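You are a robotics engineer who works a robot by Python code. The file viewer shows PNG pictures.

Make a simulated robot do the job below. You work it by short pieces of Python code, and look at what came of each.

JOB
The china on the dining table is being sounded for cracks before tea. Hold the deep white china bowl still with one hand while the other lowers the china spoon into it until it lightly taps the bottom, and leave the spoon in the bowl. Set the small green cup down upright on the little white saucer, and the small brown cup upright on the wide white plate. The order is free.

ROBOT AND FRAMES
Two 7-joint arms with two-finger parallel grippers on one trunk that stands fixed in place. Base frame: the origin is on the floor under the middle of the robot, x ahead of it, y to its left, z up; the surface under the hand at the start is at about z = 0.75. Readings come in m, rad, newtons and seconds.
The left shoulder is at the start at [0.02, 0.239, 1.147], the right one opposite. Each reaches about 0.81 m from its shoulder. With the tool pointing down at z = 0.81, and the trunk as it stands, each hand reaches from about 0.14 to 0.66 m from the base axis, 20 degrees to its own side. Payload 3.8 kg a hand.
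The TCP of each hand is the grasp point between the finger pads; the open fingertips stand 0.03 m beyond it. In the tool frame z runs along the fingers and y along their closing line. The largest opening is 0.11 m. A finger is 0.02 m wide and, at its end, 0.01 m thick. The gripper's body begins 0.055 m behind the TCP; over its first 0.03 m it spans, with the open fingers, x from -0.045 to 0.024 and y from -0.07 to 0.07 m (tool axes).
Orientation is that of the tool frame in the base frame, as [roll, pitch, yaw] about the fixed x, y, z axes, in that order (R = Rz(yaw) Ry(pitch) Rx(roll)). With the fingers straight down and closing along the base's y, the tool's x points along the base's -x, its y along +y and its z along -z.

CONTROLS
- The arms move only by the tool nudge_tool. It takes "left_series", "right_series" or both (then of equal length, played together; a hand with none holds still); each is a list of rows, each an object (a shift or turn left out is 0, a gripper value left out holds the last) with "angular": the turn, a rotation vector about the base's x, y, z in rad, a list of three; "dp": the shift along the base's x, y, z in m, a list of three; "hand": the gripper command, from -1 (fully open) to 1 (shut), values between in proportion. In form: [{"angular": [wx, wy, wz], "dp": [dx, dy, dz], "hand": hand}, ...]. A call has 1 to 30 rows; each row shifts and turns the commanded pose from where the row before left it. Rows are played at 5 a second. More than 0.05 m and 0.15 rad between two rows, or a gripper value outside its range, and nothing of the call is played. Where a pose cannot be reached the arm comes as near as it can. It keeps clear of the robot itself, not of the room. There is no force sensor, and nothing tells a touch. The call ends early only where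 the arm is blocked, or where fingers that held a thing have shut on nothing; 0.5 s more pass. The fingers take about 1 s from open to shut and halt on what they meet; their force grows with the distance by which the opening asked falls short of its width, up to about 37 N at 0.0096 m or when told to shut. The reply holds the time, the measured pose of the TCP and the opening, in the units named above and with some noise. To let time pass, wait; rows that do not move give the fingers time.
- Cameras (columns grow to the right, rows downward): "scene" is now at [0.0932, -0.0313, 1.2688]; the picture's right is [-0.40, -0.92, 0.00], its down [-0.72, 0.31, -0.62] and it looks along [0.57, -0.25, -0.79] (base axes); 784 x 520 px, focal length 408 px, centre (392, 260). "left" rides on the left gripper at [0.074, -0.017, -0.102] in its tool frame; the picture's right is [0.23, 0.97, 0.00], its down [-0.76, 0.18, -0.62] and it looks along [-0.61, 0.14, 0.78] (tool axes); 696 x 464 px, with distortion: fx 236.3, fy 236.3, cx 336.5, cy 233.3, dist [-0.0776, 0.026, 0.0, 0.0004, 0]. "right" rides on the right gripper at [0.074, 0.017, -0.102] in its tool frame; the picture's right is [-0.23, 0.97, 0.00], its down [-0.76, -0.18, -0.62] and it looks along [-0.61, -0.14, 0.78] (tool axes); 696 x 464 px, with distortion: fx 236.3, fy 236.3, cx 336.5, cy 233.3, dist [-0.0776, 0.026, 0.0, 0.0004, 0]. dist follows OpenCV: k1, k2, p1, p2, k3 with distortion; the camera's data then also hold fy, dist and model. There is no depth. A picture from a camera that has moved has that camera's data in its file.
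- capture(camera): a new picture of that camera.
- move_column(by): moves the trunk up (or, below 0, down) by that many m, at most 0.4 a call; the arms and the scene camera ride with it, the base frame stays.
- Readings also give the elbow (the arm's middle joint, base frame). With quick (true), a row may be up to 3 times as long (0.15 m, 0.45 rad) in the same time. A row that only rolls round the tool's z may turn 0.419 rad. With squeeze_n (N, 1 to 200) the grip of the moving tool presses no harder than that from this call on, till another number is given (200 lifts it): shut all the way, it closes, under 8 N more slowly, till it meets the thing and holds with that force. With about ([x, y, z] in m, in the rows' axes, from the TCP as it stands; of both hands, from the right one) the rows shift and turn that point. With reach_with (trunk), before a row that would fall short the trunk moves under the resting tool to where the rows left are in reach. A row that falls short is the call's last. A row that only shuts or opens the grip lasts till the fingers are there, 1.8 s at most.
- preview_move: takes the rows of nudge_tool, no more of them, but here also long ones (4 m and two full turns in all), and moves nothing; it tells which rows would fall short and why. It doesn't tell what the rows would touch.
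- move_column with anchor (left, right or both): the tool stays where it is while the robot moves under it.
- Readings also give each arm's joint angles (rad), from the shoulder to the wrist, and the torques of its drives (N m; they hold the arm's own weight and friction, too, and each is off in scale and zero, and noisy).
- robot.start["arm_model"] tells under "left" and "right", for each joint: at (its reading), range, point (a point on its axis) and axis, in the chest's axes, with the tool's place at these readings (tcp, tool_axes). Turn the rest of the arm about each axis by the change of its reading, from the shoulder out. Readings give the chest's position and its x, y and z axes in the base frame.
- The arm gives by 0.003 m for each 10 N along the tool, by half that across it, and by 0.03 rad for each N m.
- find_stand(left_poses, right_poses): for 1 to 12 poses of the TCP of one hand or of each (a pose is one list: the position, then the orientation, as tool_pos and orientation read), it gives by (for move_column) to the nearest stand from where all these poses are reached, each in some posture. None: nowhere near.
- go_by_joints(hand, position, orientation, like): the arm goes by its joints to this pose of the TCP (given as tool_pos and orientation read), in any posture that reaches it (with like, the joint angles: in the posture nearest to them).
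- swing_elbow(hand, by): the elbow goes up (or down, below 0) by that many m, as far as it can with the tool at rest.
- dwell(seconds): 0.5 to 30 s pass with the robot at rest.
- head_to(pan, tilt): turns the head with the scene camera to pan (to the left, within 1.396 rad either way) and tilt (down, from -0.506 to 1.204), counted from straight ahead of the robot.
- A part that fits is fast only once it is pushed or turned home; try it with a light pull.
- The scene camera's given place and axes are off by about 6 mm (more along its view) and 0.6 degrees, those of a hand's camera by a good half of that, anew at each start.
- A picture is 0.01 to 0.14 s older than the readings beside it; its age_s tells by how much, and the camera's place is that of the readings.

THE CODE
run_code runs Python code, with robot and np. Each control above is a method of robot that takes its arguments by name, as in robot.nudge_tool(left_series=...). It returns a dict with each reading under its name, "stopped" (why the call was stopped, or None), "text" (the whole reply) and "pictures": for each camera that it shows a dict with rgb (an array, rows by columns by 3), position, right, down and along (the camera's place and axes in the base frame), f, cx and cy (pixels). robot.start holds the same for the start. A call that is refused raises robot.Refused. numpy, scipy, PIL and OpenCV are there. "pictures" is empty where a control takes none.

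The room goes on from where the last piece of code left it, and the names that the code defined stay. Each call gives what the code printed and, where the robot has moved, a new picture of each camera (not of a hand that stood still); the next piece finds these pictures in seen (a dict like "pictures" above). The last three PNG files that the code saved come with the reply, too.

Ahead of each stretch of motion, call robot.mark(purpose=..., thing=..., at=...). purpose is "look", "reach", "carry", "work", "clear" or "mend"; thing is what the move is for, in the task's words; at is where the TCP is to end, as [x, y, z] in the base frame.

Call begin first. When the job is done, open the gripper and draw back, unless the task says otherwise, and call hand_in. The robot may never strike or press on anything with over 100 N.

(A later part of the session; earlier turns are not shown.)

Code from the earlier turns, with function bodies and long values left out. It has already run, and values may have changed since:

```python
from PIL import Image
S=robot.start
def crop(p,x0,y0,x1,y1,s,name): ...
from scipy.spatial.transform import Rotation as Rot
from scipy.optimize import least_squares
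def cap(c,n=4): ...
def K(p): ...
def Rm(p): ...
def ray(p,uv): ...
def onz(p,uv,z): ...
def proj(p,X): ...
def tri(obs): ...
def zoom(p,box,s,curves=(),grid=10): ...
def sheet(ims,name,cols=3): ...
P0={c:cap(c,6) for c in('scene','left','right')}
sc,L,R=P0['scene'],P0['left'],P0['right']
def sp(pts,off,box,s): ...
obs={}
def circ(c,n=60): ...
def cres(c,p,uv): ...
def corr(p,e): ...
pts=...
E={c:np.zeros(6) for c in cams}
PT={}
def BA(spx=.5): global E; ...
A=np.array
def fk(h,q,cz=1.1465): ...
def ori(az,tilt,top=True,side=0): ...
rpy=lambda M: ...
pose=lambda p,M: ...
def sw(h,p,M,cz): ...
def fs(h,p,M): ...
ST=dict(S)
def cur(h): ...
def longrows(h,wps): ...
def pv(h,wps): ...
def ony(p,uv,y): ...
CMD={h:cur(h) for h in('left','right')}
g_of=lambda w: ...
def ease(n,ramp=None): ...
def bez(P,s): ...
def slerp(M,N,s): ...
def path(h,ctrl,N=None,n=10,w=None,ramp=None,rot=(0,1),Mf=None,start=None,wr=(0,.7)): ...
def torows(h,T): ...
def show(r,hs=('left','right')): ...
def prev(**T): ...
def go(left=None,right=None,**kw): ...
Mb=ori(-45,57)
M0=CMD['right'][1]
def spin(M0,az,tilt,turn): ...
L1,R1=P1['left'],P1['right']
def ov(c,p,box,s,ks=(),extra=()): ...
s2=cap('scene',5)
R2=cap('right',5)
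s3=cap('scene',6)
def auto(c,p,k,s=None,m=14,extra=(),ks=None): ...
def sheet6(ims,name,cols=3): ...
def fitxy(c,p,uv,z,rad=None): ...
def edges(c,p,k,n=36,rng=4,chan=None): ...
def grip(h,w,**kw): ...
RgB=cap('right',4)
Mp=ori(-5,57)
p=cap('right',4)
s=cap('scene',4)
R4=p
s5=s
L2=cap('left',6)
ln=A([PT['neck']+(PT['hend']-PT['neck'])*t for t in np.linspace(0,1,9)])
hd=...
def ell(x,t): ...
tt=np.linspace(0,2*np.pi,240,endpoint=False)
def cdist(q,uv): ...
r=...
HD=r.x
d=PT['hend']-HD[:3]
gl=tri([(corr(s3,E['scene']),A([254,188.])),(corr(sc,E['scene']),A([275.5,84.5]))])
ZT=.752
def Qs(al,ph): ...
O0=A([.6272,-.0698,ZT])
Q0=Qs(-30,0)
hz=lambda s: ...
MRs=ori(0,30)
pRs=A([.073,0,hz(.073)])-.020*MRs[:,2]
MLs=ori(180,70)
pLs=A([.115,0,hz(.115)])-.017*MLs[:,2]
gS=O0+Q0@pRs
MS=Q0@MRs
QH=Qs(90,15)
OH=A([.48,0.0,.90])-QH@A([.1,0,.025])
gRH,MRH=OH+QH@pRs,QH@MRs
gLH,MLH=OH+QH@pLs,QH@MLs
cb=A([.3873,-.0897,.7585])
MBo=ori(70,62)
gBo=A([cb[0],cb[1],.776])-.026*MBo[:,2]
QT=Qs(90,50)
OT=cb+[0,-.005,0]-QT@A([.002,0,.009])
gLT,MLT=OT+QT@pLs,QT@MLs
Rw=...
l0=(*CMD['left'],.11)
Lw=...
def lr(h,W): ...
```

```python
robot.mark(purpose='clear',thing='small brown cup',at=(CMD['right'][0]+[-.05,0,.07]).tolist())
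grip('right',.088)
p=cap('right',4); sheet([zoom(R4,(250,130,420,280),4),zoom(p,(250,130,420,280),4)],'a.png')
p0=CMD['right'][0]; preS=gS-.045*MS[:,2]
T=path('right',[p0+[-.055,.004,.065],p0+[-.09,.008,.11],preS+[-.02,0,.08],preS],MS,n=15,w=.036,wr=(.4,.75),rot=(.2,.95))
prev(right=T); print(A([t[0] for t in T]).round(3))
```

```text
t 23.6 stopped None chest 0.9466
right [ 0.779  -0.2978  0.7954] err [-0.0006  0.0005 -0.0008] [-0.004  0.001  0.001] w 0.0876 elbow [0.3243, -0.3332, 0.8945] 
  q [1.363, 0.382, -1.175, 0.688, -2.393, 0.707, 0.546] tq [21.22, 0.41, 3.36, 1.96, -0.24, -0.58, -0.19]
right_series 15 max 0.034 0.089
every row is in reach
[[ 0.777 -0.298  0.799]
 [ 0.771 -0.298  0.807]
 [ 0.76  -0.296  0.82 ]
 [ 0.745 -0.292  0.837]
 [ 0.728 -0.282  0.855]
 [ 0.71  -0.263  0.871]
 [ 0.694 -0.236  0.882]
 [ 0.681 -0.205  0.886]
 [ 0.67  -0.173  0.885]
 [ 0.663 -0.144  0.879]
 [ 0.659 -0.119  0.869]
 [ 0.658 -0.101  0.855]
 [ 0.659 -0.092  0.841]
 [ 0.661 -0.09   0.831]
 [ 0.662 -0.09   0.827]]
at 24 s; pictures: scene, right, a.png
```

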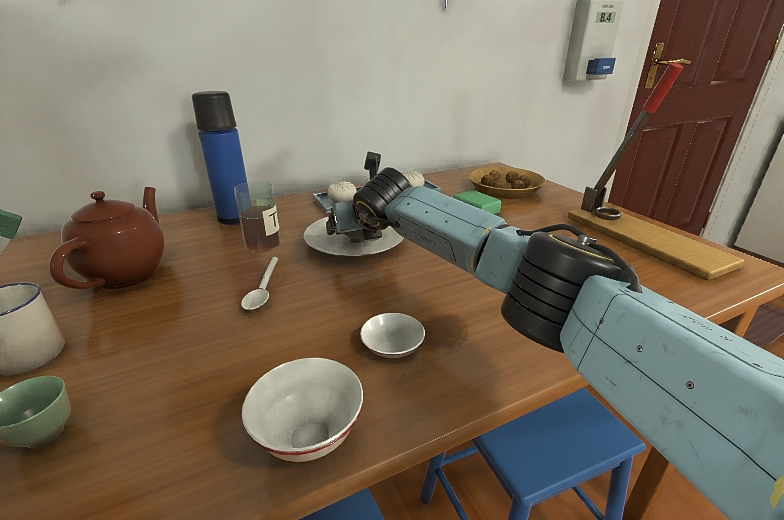

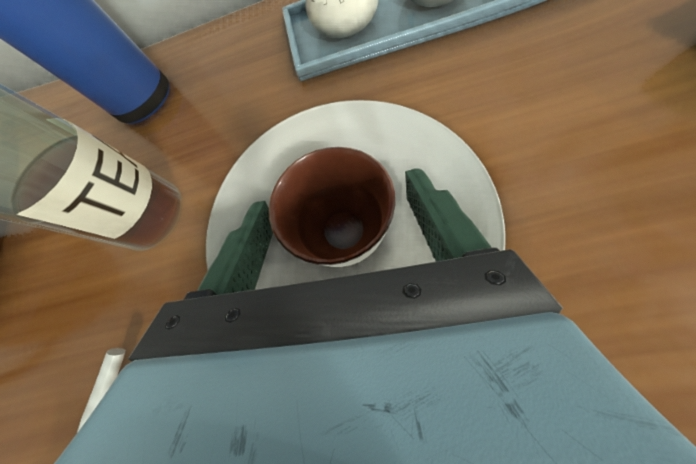

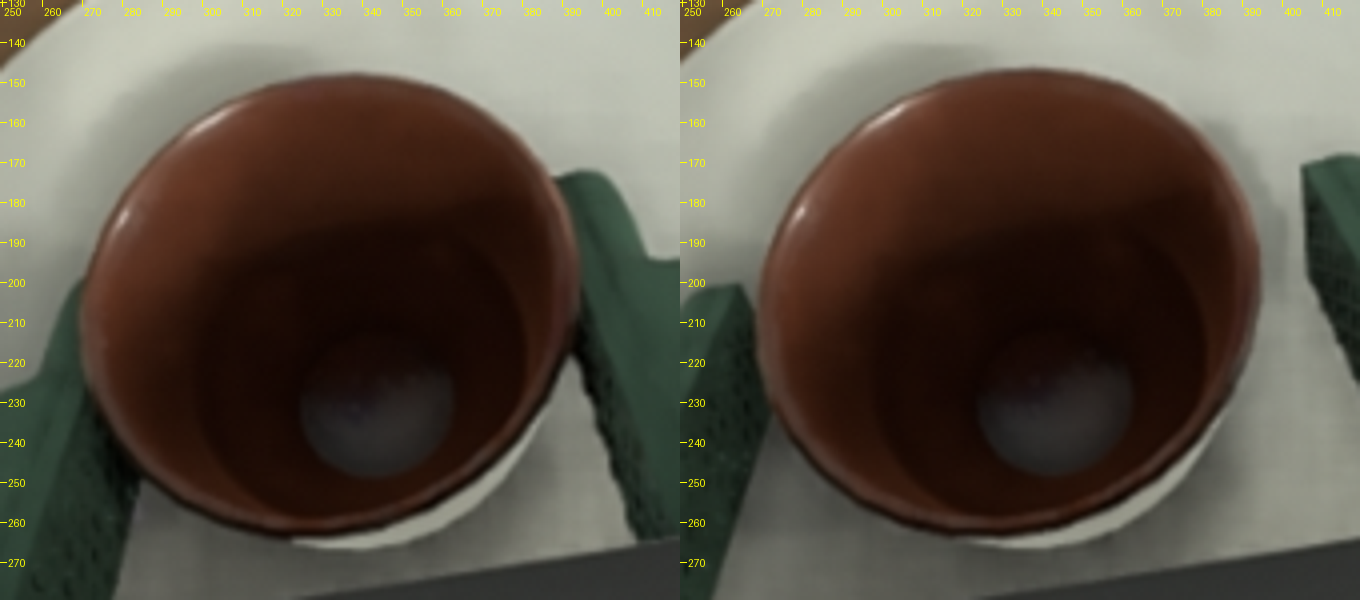

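```python
robot.mark(purpose='reach',thing='china spoon',at=gS.tolist())
go(right=T)
def spoonpts(O,Q):
    t=np.linspace(0,2*np.pi,24,endpoint=False); s=np.linspace(.055,.129,9)
    X=np.r_[np.c_[.0283+.0283*np.cos(t),.0198*np.sin(t),np.full(24,.0135)],np.c_[s,s*0,hz(s)]]
    return O+X@Q.T
R5=cap('right',4); s6=cap('scene',4); L3=cap('left',4); X=spoonpts(O0,Q0)
sheet6([ov('right',R5,(270,130,420,280),4,(),[X]),ov('scene',s6,(210,200,330,320),5,(),[X]),ov('left',L3,(150,30,270,150),5,(),[X])],'a.png')
```

```text
t 27.1 stopped None chest 0.9463
right [ 0.6603 -0.089   0.8262] err [-0.002   0.0011 -0.0009] [-0.003  0.001 -0.003] w 0.0543 elbow [0.3415, -0.2151, 0.9362] 
  q [1.511, 0.016, -1.215, 0.791, -2.363, 1.602, 1.199] tq [20.6, -0.37, 3.14, 1.32, -0.48, -0.12, -0.21]
at 28 s; pictures: scene, right, a.png
```

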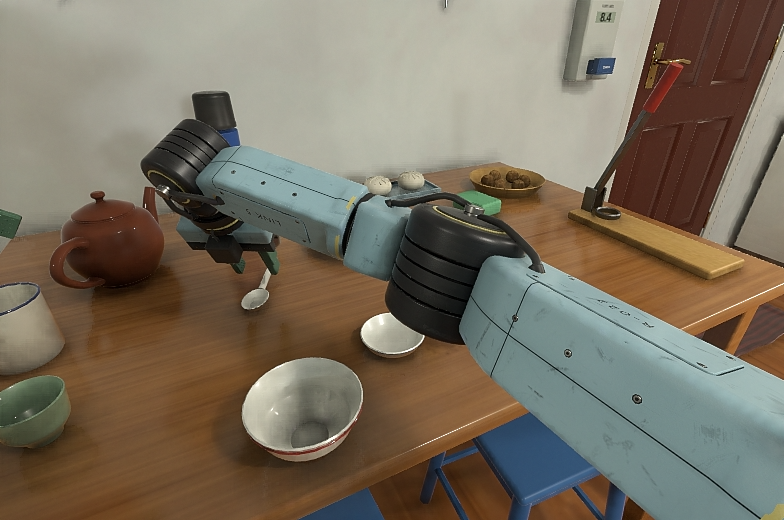

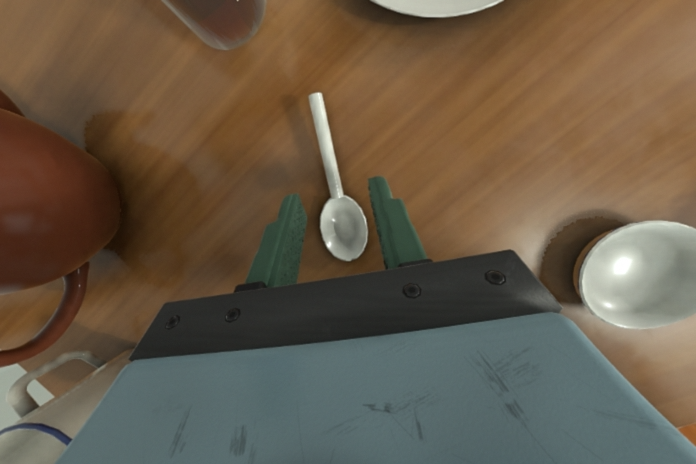

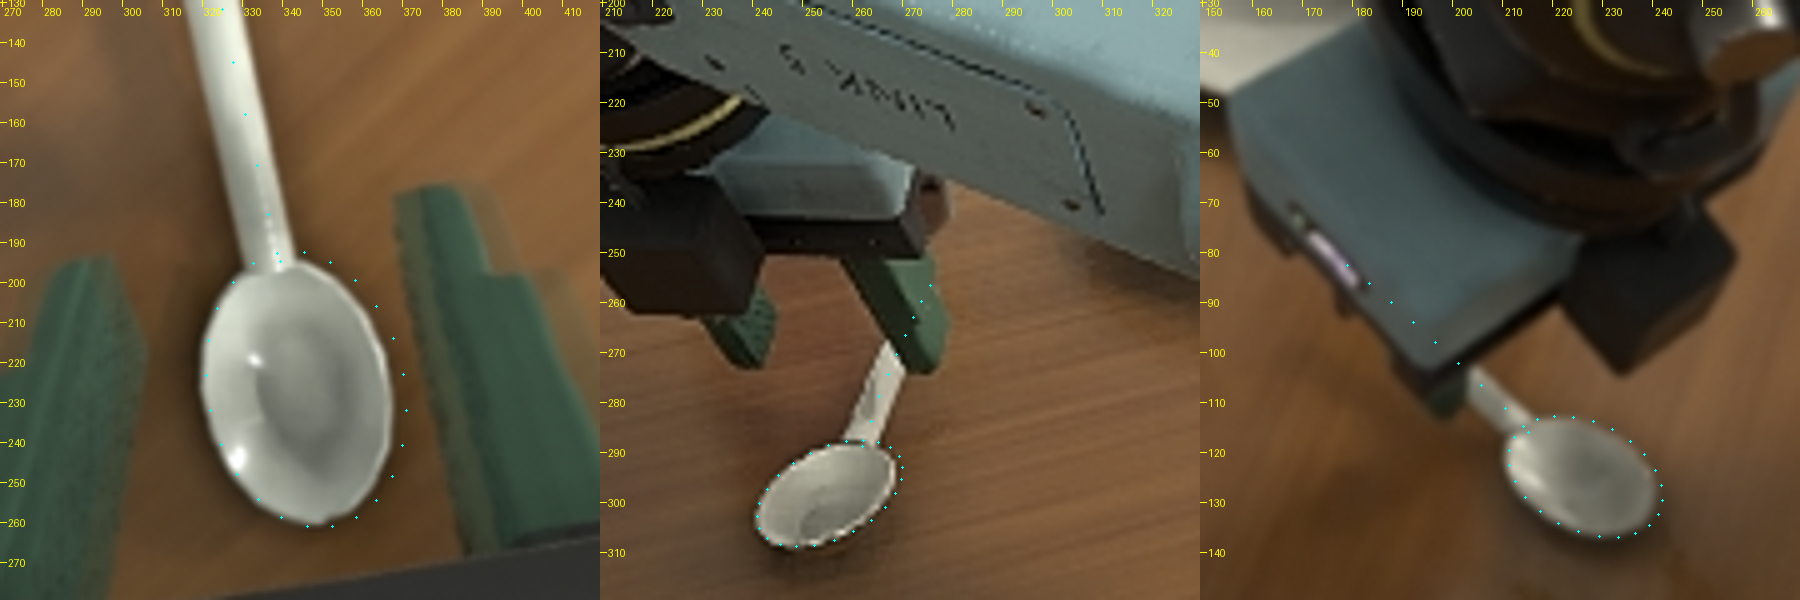

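```python
def read():
    r=robot.capture(camera='scene'); 
    if 'left_tool_pos' in r: ST.update(r)
    return r
r=read(); print({k:v for k,v in r.items() if k not in('pictures','text')})
CT={}
for h in('left','right'):
    p0_=A(S[h+'_tool_pos']); M_=Rot.from_euler('xyz',S[h+'_orientation']).as_matrix(); pp=P0[h]
    CT[h]=(M_.T@(pp['position']-p0_),M_.T@Rm(pp)); print(h,CT[h][0].round(4))
def toolof(h,p):
    M=Rm(p)@CT[h][1].T; return p['position']-M@CT[h][0],M
def fing(h,w,pm=None):
    p,M=pm or cur(h); X=[[x,s*w/2,z] for s in(-1,1) for x in(-.01,.01) for z in(.03,.02,.01,0,-.01)]; return p+A(X)@M.T
R5=cap('right',5); print(toolof('right',R5)[0])
ov('right',R5,(250,80,440,275),6,(),[X,fing('right',ST['right_grip_width'])]).save('a.png')
```

```text
{'stopped': None, 'taken': ''}
left [ 0.0726 -0.0179 -0.1018]
right [ 0.0746  0.0188 -0.1021]
[ 0.66081545 -0.08682933  0.82439599]
at 28 s; pictures: a.png
```

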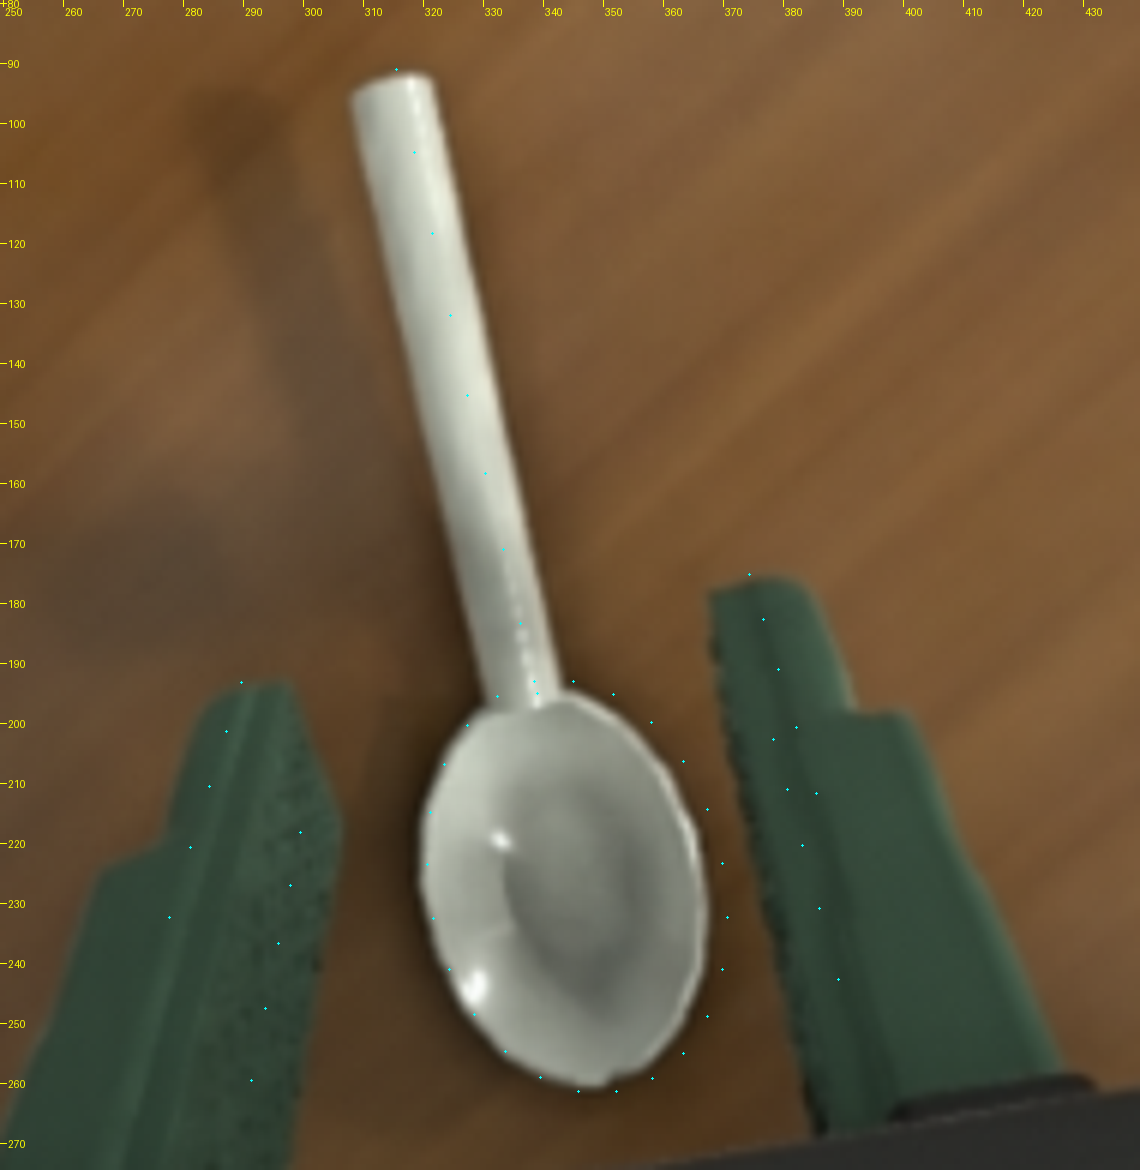

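```python
for nm,p,t,M in[('R',R,(0.4673,-0.3583,1.0377),M0),('R1',R1,(0.4249,-0.6444,1.0446),Mb),('R2',R2,(0.4245,-0.6457,0.8437),Mb),('RgB',RgB,(0.4271,-0.6355,0.79),Mb),('R4',R4,(0.7781,-0.2979,0.7965),Mp),('R5',R5,(0.6603,-0.089,0.8262),MS)]:
    print(nm,(M.T@(p['position']-A(t))).round(4),(p['position']-A(t)-M@A([.074,.017,-.102])).round(4))
O0=O0+[.0008,.0013,0]; gS=O0+Q0@pRs
T=path('right',[gS+Q0@A([.0012,0,.0005])],n=6,w=.030,wr=(0,.05))
if prev(right=T): go(right=T)
R6=cap('right',4); s6=cap('scene',4); L3=cap('left',4); X=spoonpts(O0,Q0); F=fing('right',ST['right_grip_width'])
sheet6([ov('right',R6,(230,90,430,290),3,(),[X,F]),ov('scene',s6,(225,245,300,320),8,(),[X,F]),ov('left',L3,(170,70,245,145),8,(),[X,F])],'a.png')
```

```text
R [ 0.0746  0.0188 -0.1021] [-0.0006  0.0018  0.0001]
R1 [ 0.0714  0.0181 -0.1016] [-0.0016  0.     -0.0024]
R2 [ 0.0707  0.0175 -0.102 ] [-0.0016  0.0009 -0.0028]
RgB [ 0.0719  0.0176 -0.1039] [-0.0024  0.0015 -0.0007]
R4 [ 0.0735  0.0155 -0.1012] [ 0.0006  0.0015 -0.0008]
R5 [ 0.0731  0.0163 -0.101 ] [ 0.0002  0.0008 -0.0013]
right_series 6 max 0.011 0.0
every row is in reach
t 29.5 stopped None chest 0.9463
right [ 0.6827 -0.1009  0.787 ] err [-0.0009 -0.0003 -0.0016] [-0.003  0.001 -0.003] w 0.0305 elbow [0.3417, -0.1993, 0.9259] 
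  q [1.478, -0.033, -1.236, 0.613, -2.375, 1.464, 1.134] tq [20.02, 0.2, 2.42, 1.98, -0.46, -0.07, -0.13]
at 30 s; pictures: scene, right, a.png
```

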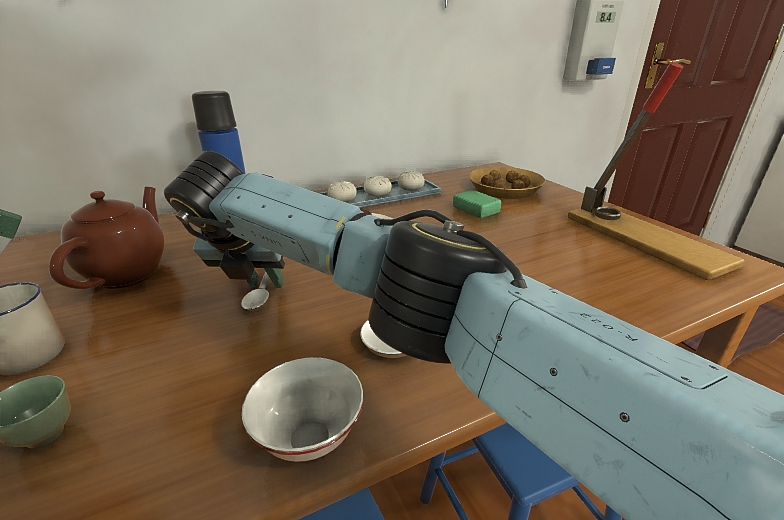

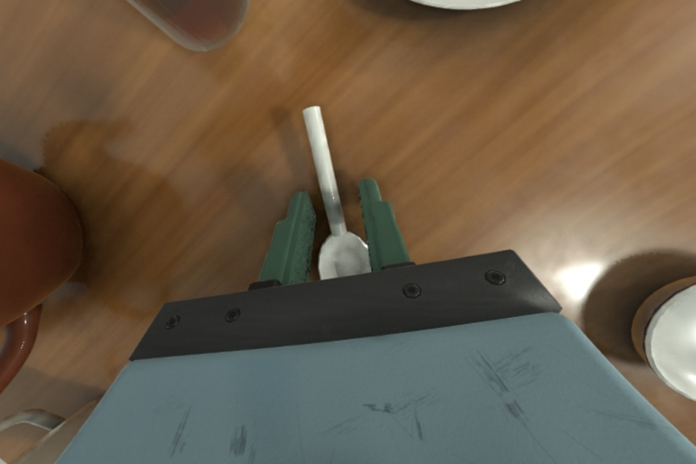

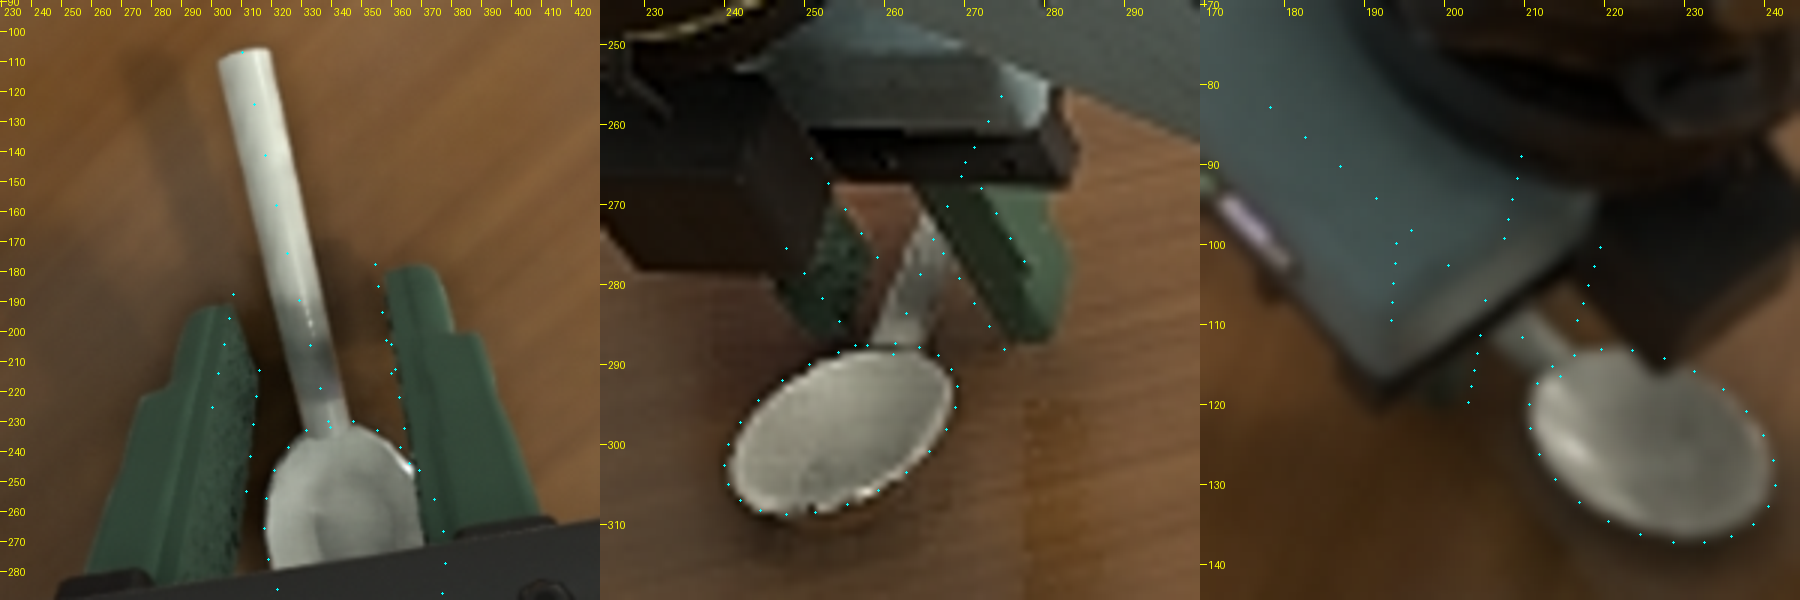

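```python
grip('right',0,squeeze_n=14)
pg,Mg=cur('right'); R7=cap('right',4); s6=cap('scene',4); F=fing('right',ST['right_grip_width'])
sheet6([ov('right',R7,(230,90,430,290),3,(),[X,F]),ov('scene',s6,(225,245,300,320),8,(),[X,F])],'a.png')
p0=CMD['right'][0]
TR=path('right',[p0+[-.01,.005,.08],gRH+[.08,-.03,0],gRH],MRH,n=22,ramp=6,rot=(.06,1))
TL=path('left',[gLH-.045*MLH[:,2]],MLH,n=22,w=.032,wr=(.05,.5))
prev(left=TL,right=TR)
```

```text
t 31.3 stopped None chest 0.9463
right [ 0.6827 -0.101   0.787 ] err [-0.0009 -0.0004 -0.0016] [-0.002  0.001 -0.005] w 0.0086 elbow [0.3417, -0.1993, 0.9259] 
  q [1.478, -0.033, -1.236, 0.613, -2.377, 1.464, 1.134] tq [20.41, -0.06, 2.49, 1.84, -0.42, -0.09, -0.16]
left_series 22 max 0.005 0.0
right_series 22 max 0.015 0.127
every row is in reach
at 31 s; pictures: scene, right, a.png
```

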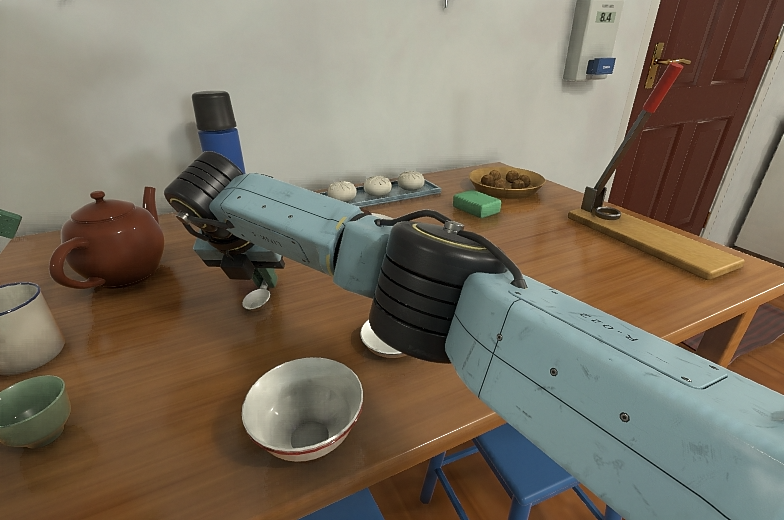

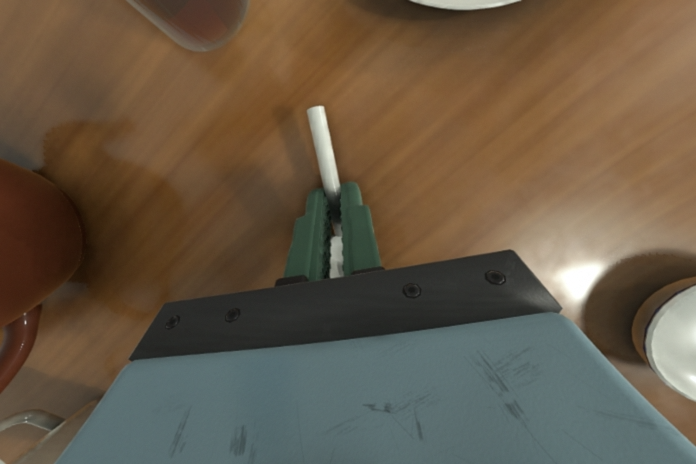

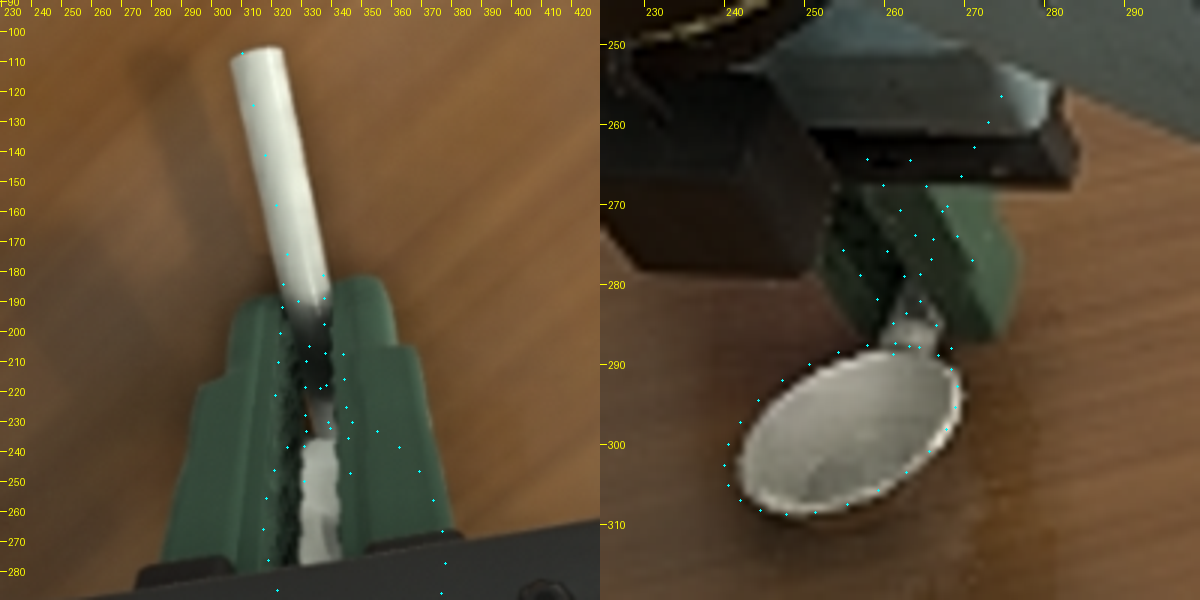

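```python
pRa=Q0.T@(pg-O0); pRa[1]=0; print(pRa,pRs)
robot.mark(purpose='carry',thing='china spoon',at=gRH.tolist())
go(left=TL,right=TR)
pr,Mr=cur('right'); Qn=Mr@MRs.T; On=pr-Qn@pRa; X=spoonpts(On,Qn)
R8=cap('right',4); s7=cap('scene',4); L4=cap('left',4); F=fing('right',ST['right_grip_width']); FL=fing('left',ST['left_grip_width'])
u=proj(corr(s7,E['scene']),On+Qn@A([.1,0,.02]))[0].astype(int)
ov('scene',s7,(u[0]-100,u[1]-70,u[0]+110,u[1]+50),6,(),[X,F,FL]).save('a.png')
sheet([ov('right',R8,(230,0,430,290),4,(),[X,F,FL]),ov('left',L4,(250,60,450,290),4,(),[X,F,FL])],'b.png')
```

```text
[0.06362159 0.         0.035     ] [0.063      0.         0.03614551]
t 36.1 stopped None chest 0.9463
left [0.4802 0.0644 0.9407] err [ 0.0002 -0.0002 -0.0012] [-0.003  0.001 -0.001] w 0.0323 elbow [0.2804, 0.4331, 0.9817] 
  q [1.677, 0.724, -1.408, 1.614, -0.853, 1.047, -0.766] tq [14.8, -0.47, 8.26, 0.46, 0.43, -0.6, 0.01]
right [ 0.4795 -0.0386  0.8989] err [-0.0005  0.     -0.0023] [0.004 0.004 0.001] w 0.0086 elbow [0.3097, -0.3696, 0.885] 
  q [1.302, 0.492, -0.897, 1.614, -1.4, 1.433, -0.51] tq [16.62, 0.6, 5.71, 1.37, 0.35, -0.62, -0.12]
at 36 s; pictures: scene, right, left, a.png, b.png
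```

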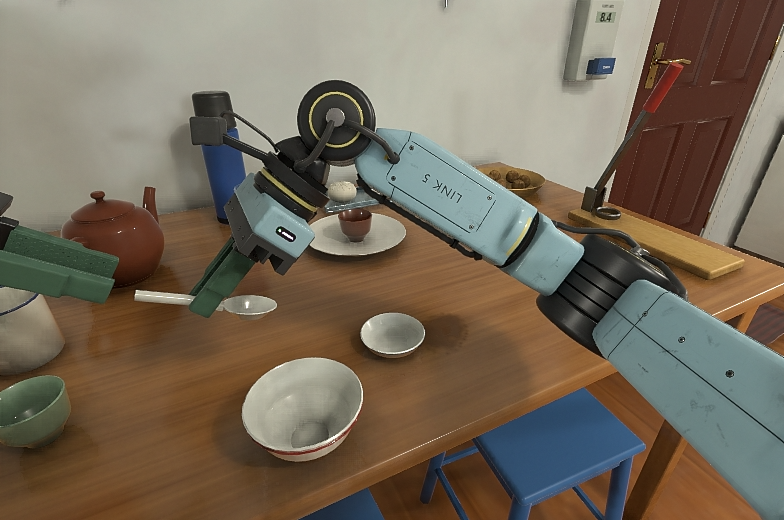

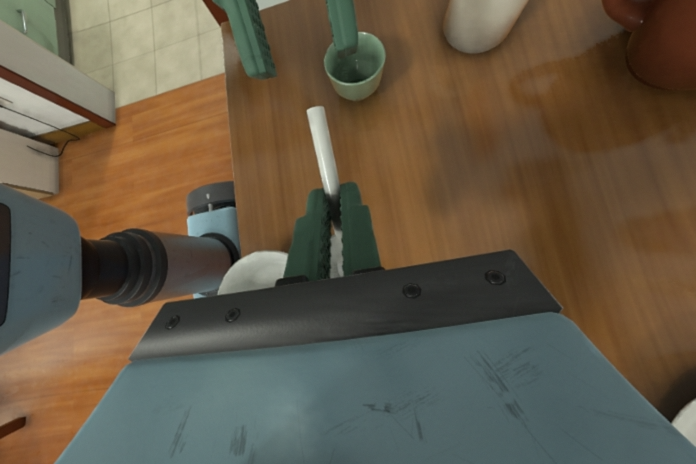

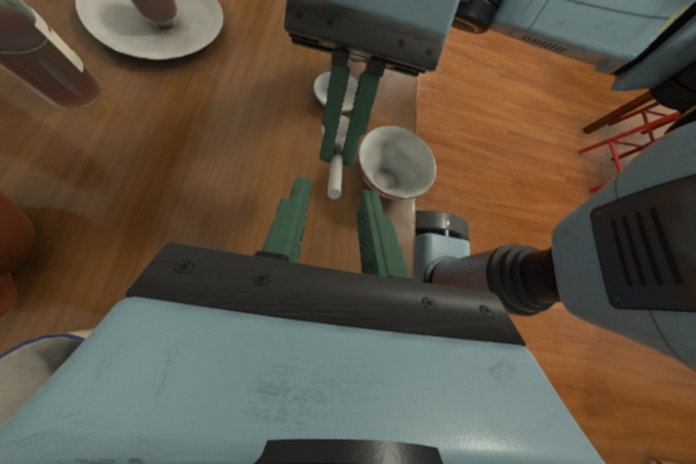

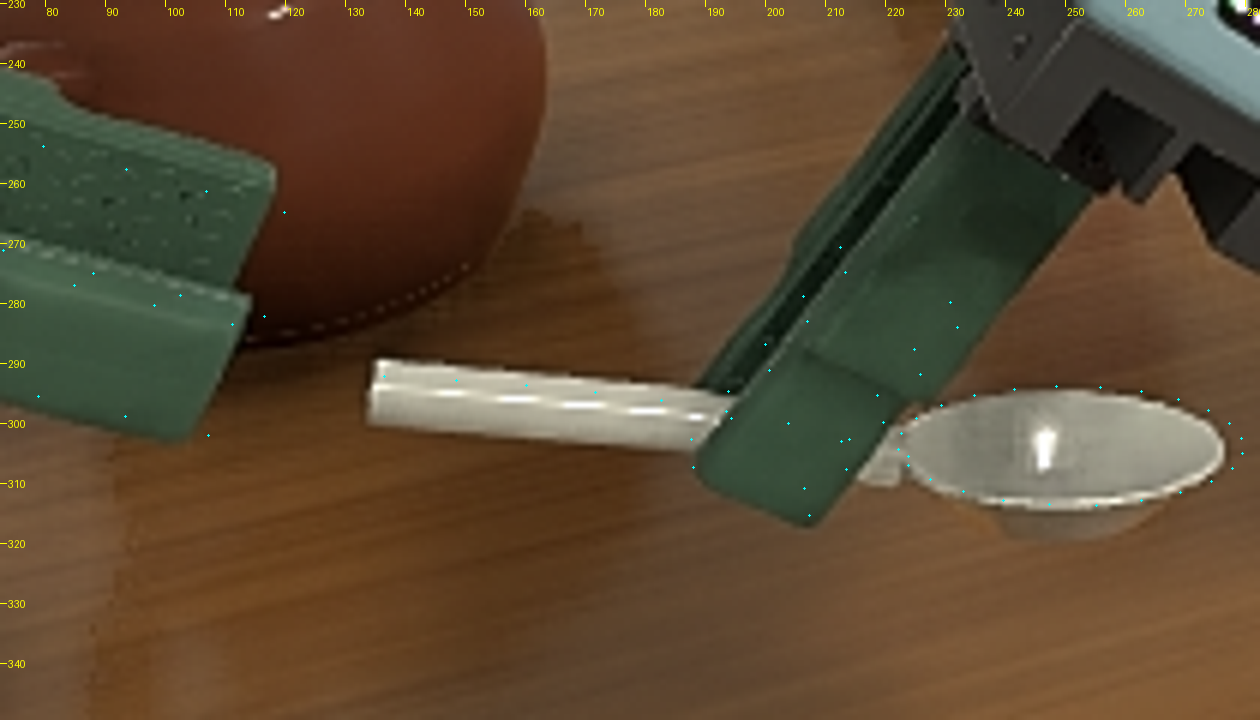

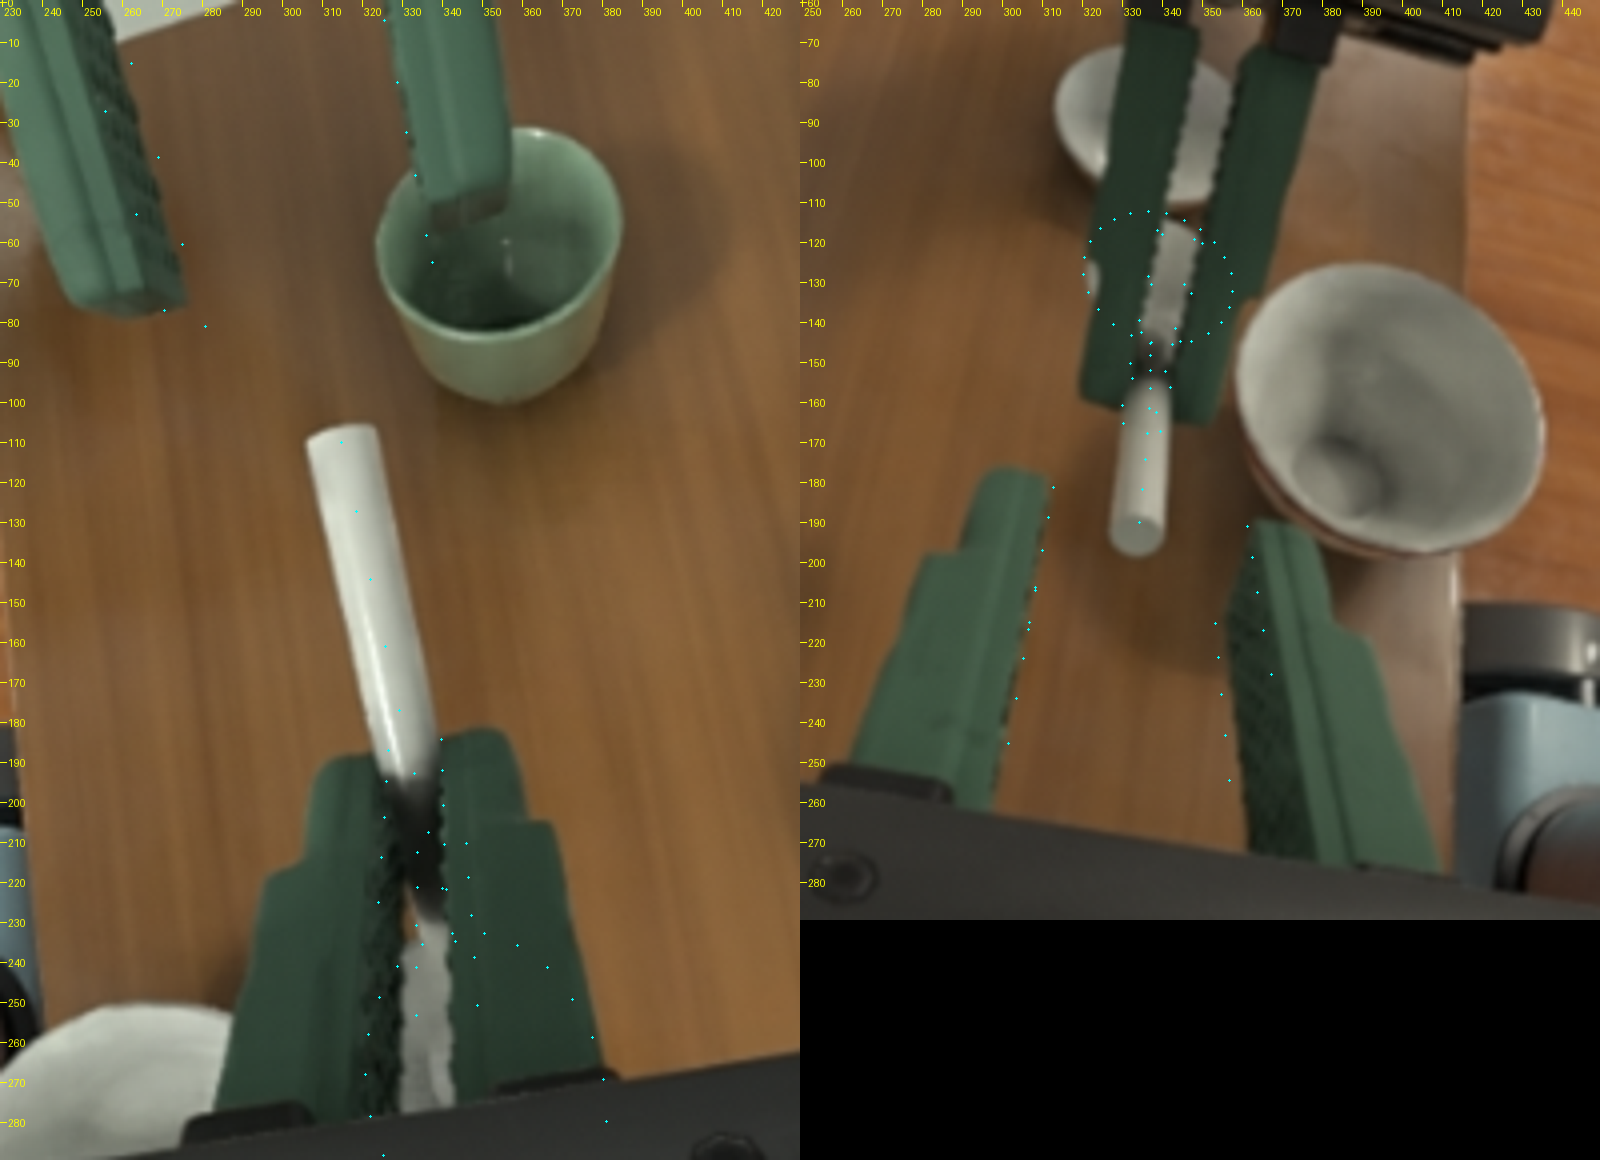

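```python
tg=On+Qn@pLs+[-.0003,0,-.0012]; print(tg)
robot.mark(purpose='reach',thing='china spoon',at=tg.tolist())
T=path('left',[tg],n=6)
if prev(left=T): go(left=T)
R8=cap('right',4); s7=cap('scene',4); L5=cap('left',4); FL=fing('left',ST['left_grip_width'])
ov('scene',s7,(u[0]-100,u[1]-70,u[0]+110,u[1]+50),6,(),[FL]).save('a.png')
sheet([ov('right',R8,(230,0,430,290),3,(),[FL]),ov('left',L5,(250,60,450,290),4,(),[X,FL])],'b.png')
```

```text
[0.47918659 0.02683011 0.91376565]
left_series 6 max 0.012 0.0
every row is in reach
t 37.7 stopped None chest 0.9463
left [0.4799 0.0284 0.915 ] err [0.0007 0.0016 0.0012] [-0.003  0.001 -0.003] w 0.0323 elbow [0.2936, 0.4084, 0.968] 
  q [1.641, 0.649, -1.44, 1.623, -0.913, 0.958, -0.735] tq [14.99, 0.28, 8.25, 0.78, 0.35, -0.72, 0.08]
at 38 s; pictures: scene, left, a.png, b.png
```

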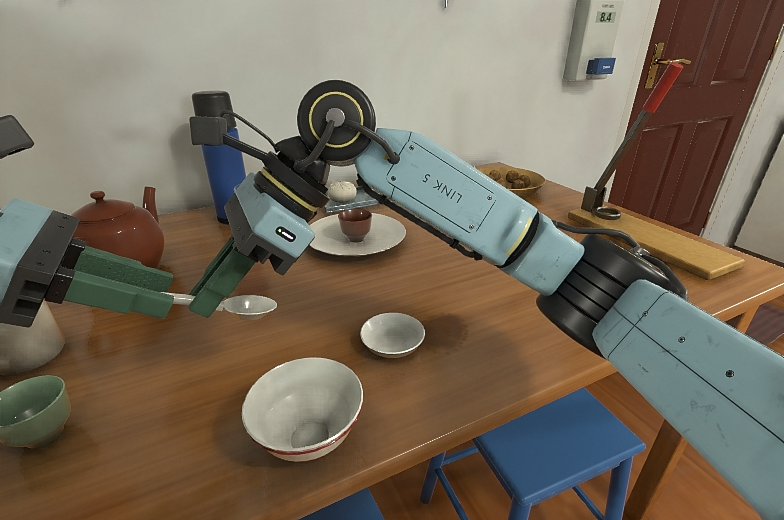

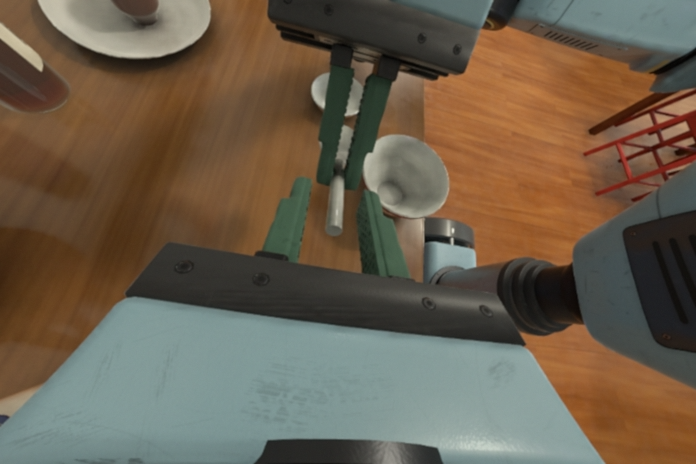

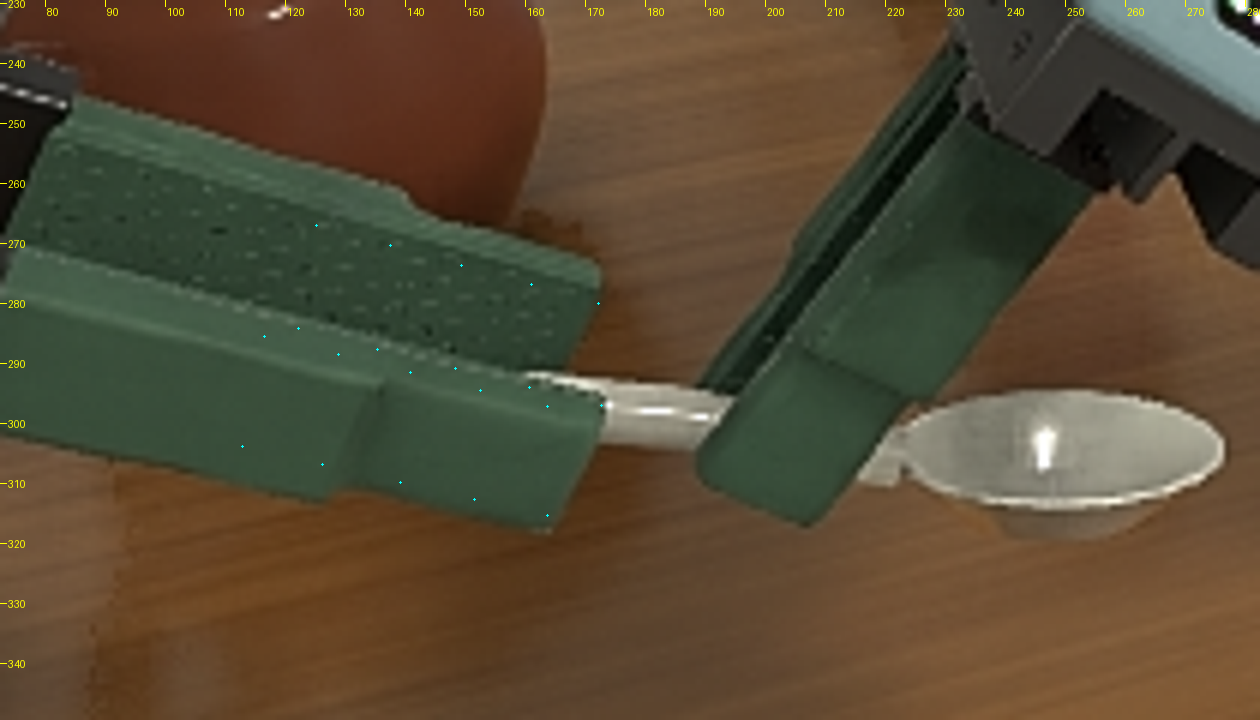

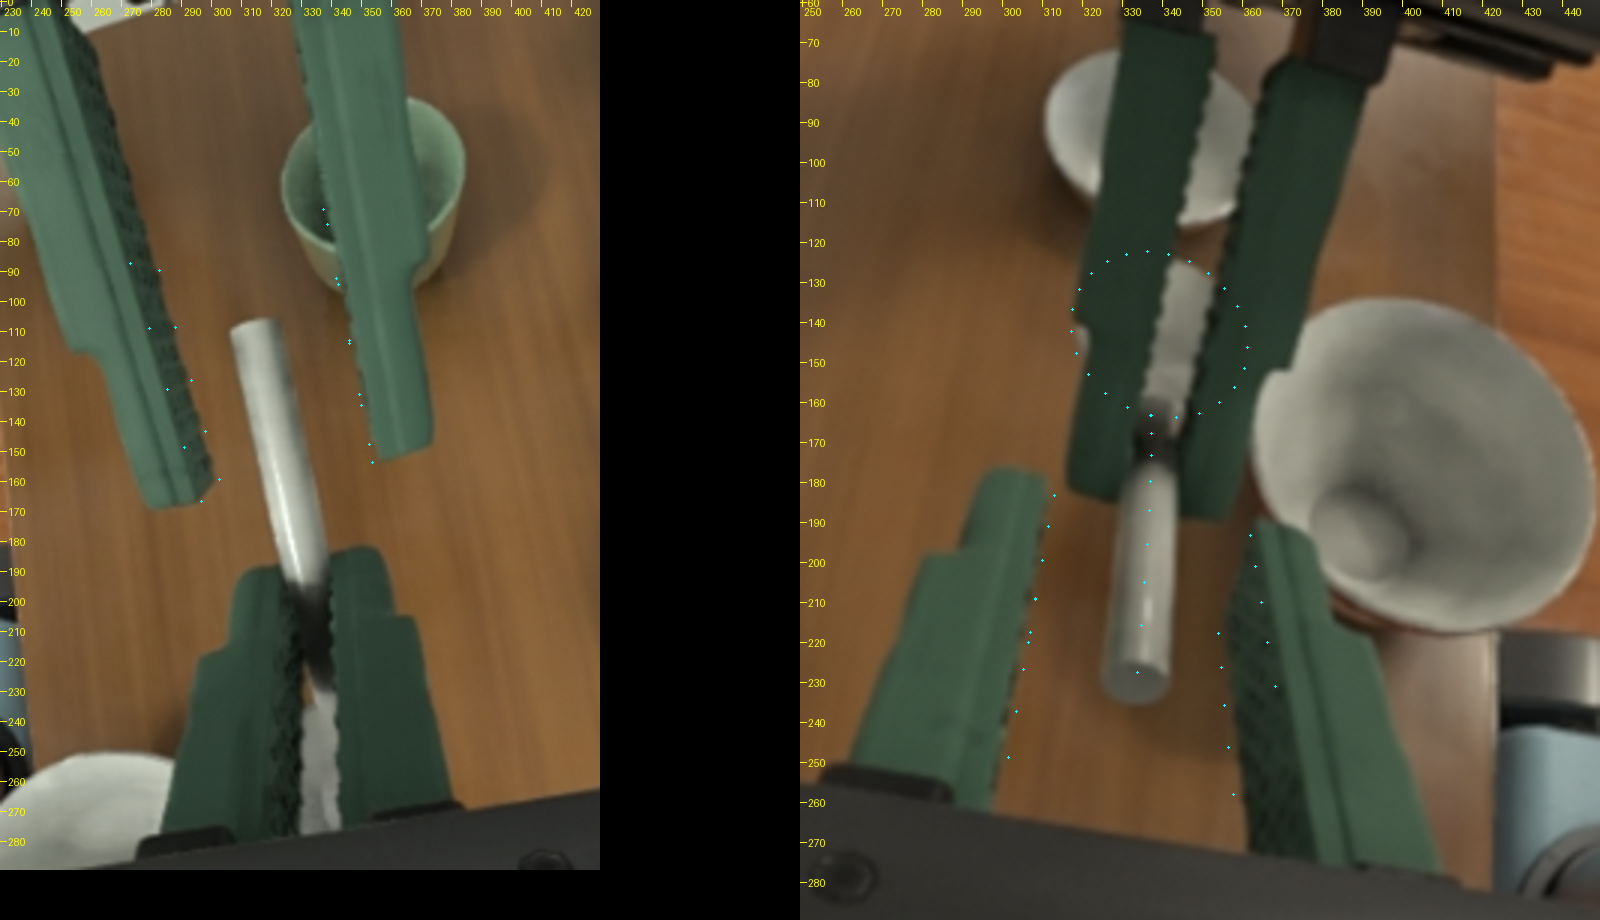

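```python
r=grip('left',0,squeeze_n=10)
L6=cap('left',3)
if .006<r['left_grip_width']<.0115:
    robot.mark(purpose='clear',thing='china spoon',at=(gRH+[0,-.07,.03]).tolist())
    grip('right',.06,squeeze_n=14)
s8=cap('scene',5); L7=cap('left',5)
ov('scene',s8,(u[0]-100,u[1]-70,u[0]+110,u[1]+50),6,(),[X]).save('a.png')
sheet([ov('left',L6,(250,60,460,290),4),ov('left',L7,(250,60,460,290),4,['bowl','bowlbot'],[X])],'b.png')
```

```text
t 39.6 stopped None chest 0.9463
left [0.4795 0.0264 0.9136] err [ 0.0003 -0.0004 -0.0002] [-0.003  0.001 -0.003] w 0.0098 elbow [0.2936, 0.4084, 0.968] 
  q [1.641, 0.649, -1.438, 1.623, -0.911, 0.958, -0.735] tq [15.26, -0.14, 8.45, -0.42, 0.2, -0.84, 0.03]
t 40.6 stopped None chest 0.9463
right [ 0.4796 -0.0383  0.8998] err [-0.0004  0.0003 -0.0014] [-0.002 -0.002  0.001] w 0.0603 elbow [0.3097, -0.3696, 0.885] 
  q [1.306, 0.492, -0.899, 1.616, -1.405, 1.431, -0.51] tq [16.28, 0.28, 5.48, 0.9, 0.38, -0.49, -0.21]
at 41 s; pictures: scene, right, left, a.png, b.png
```

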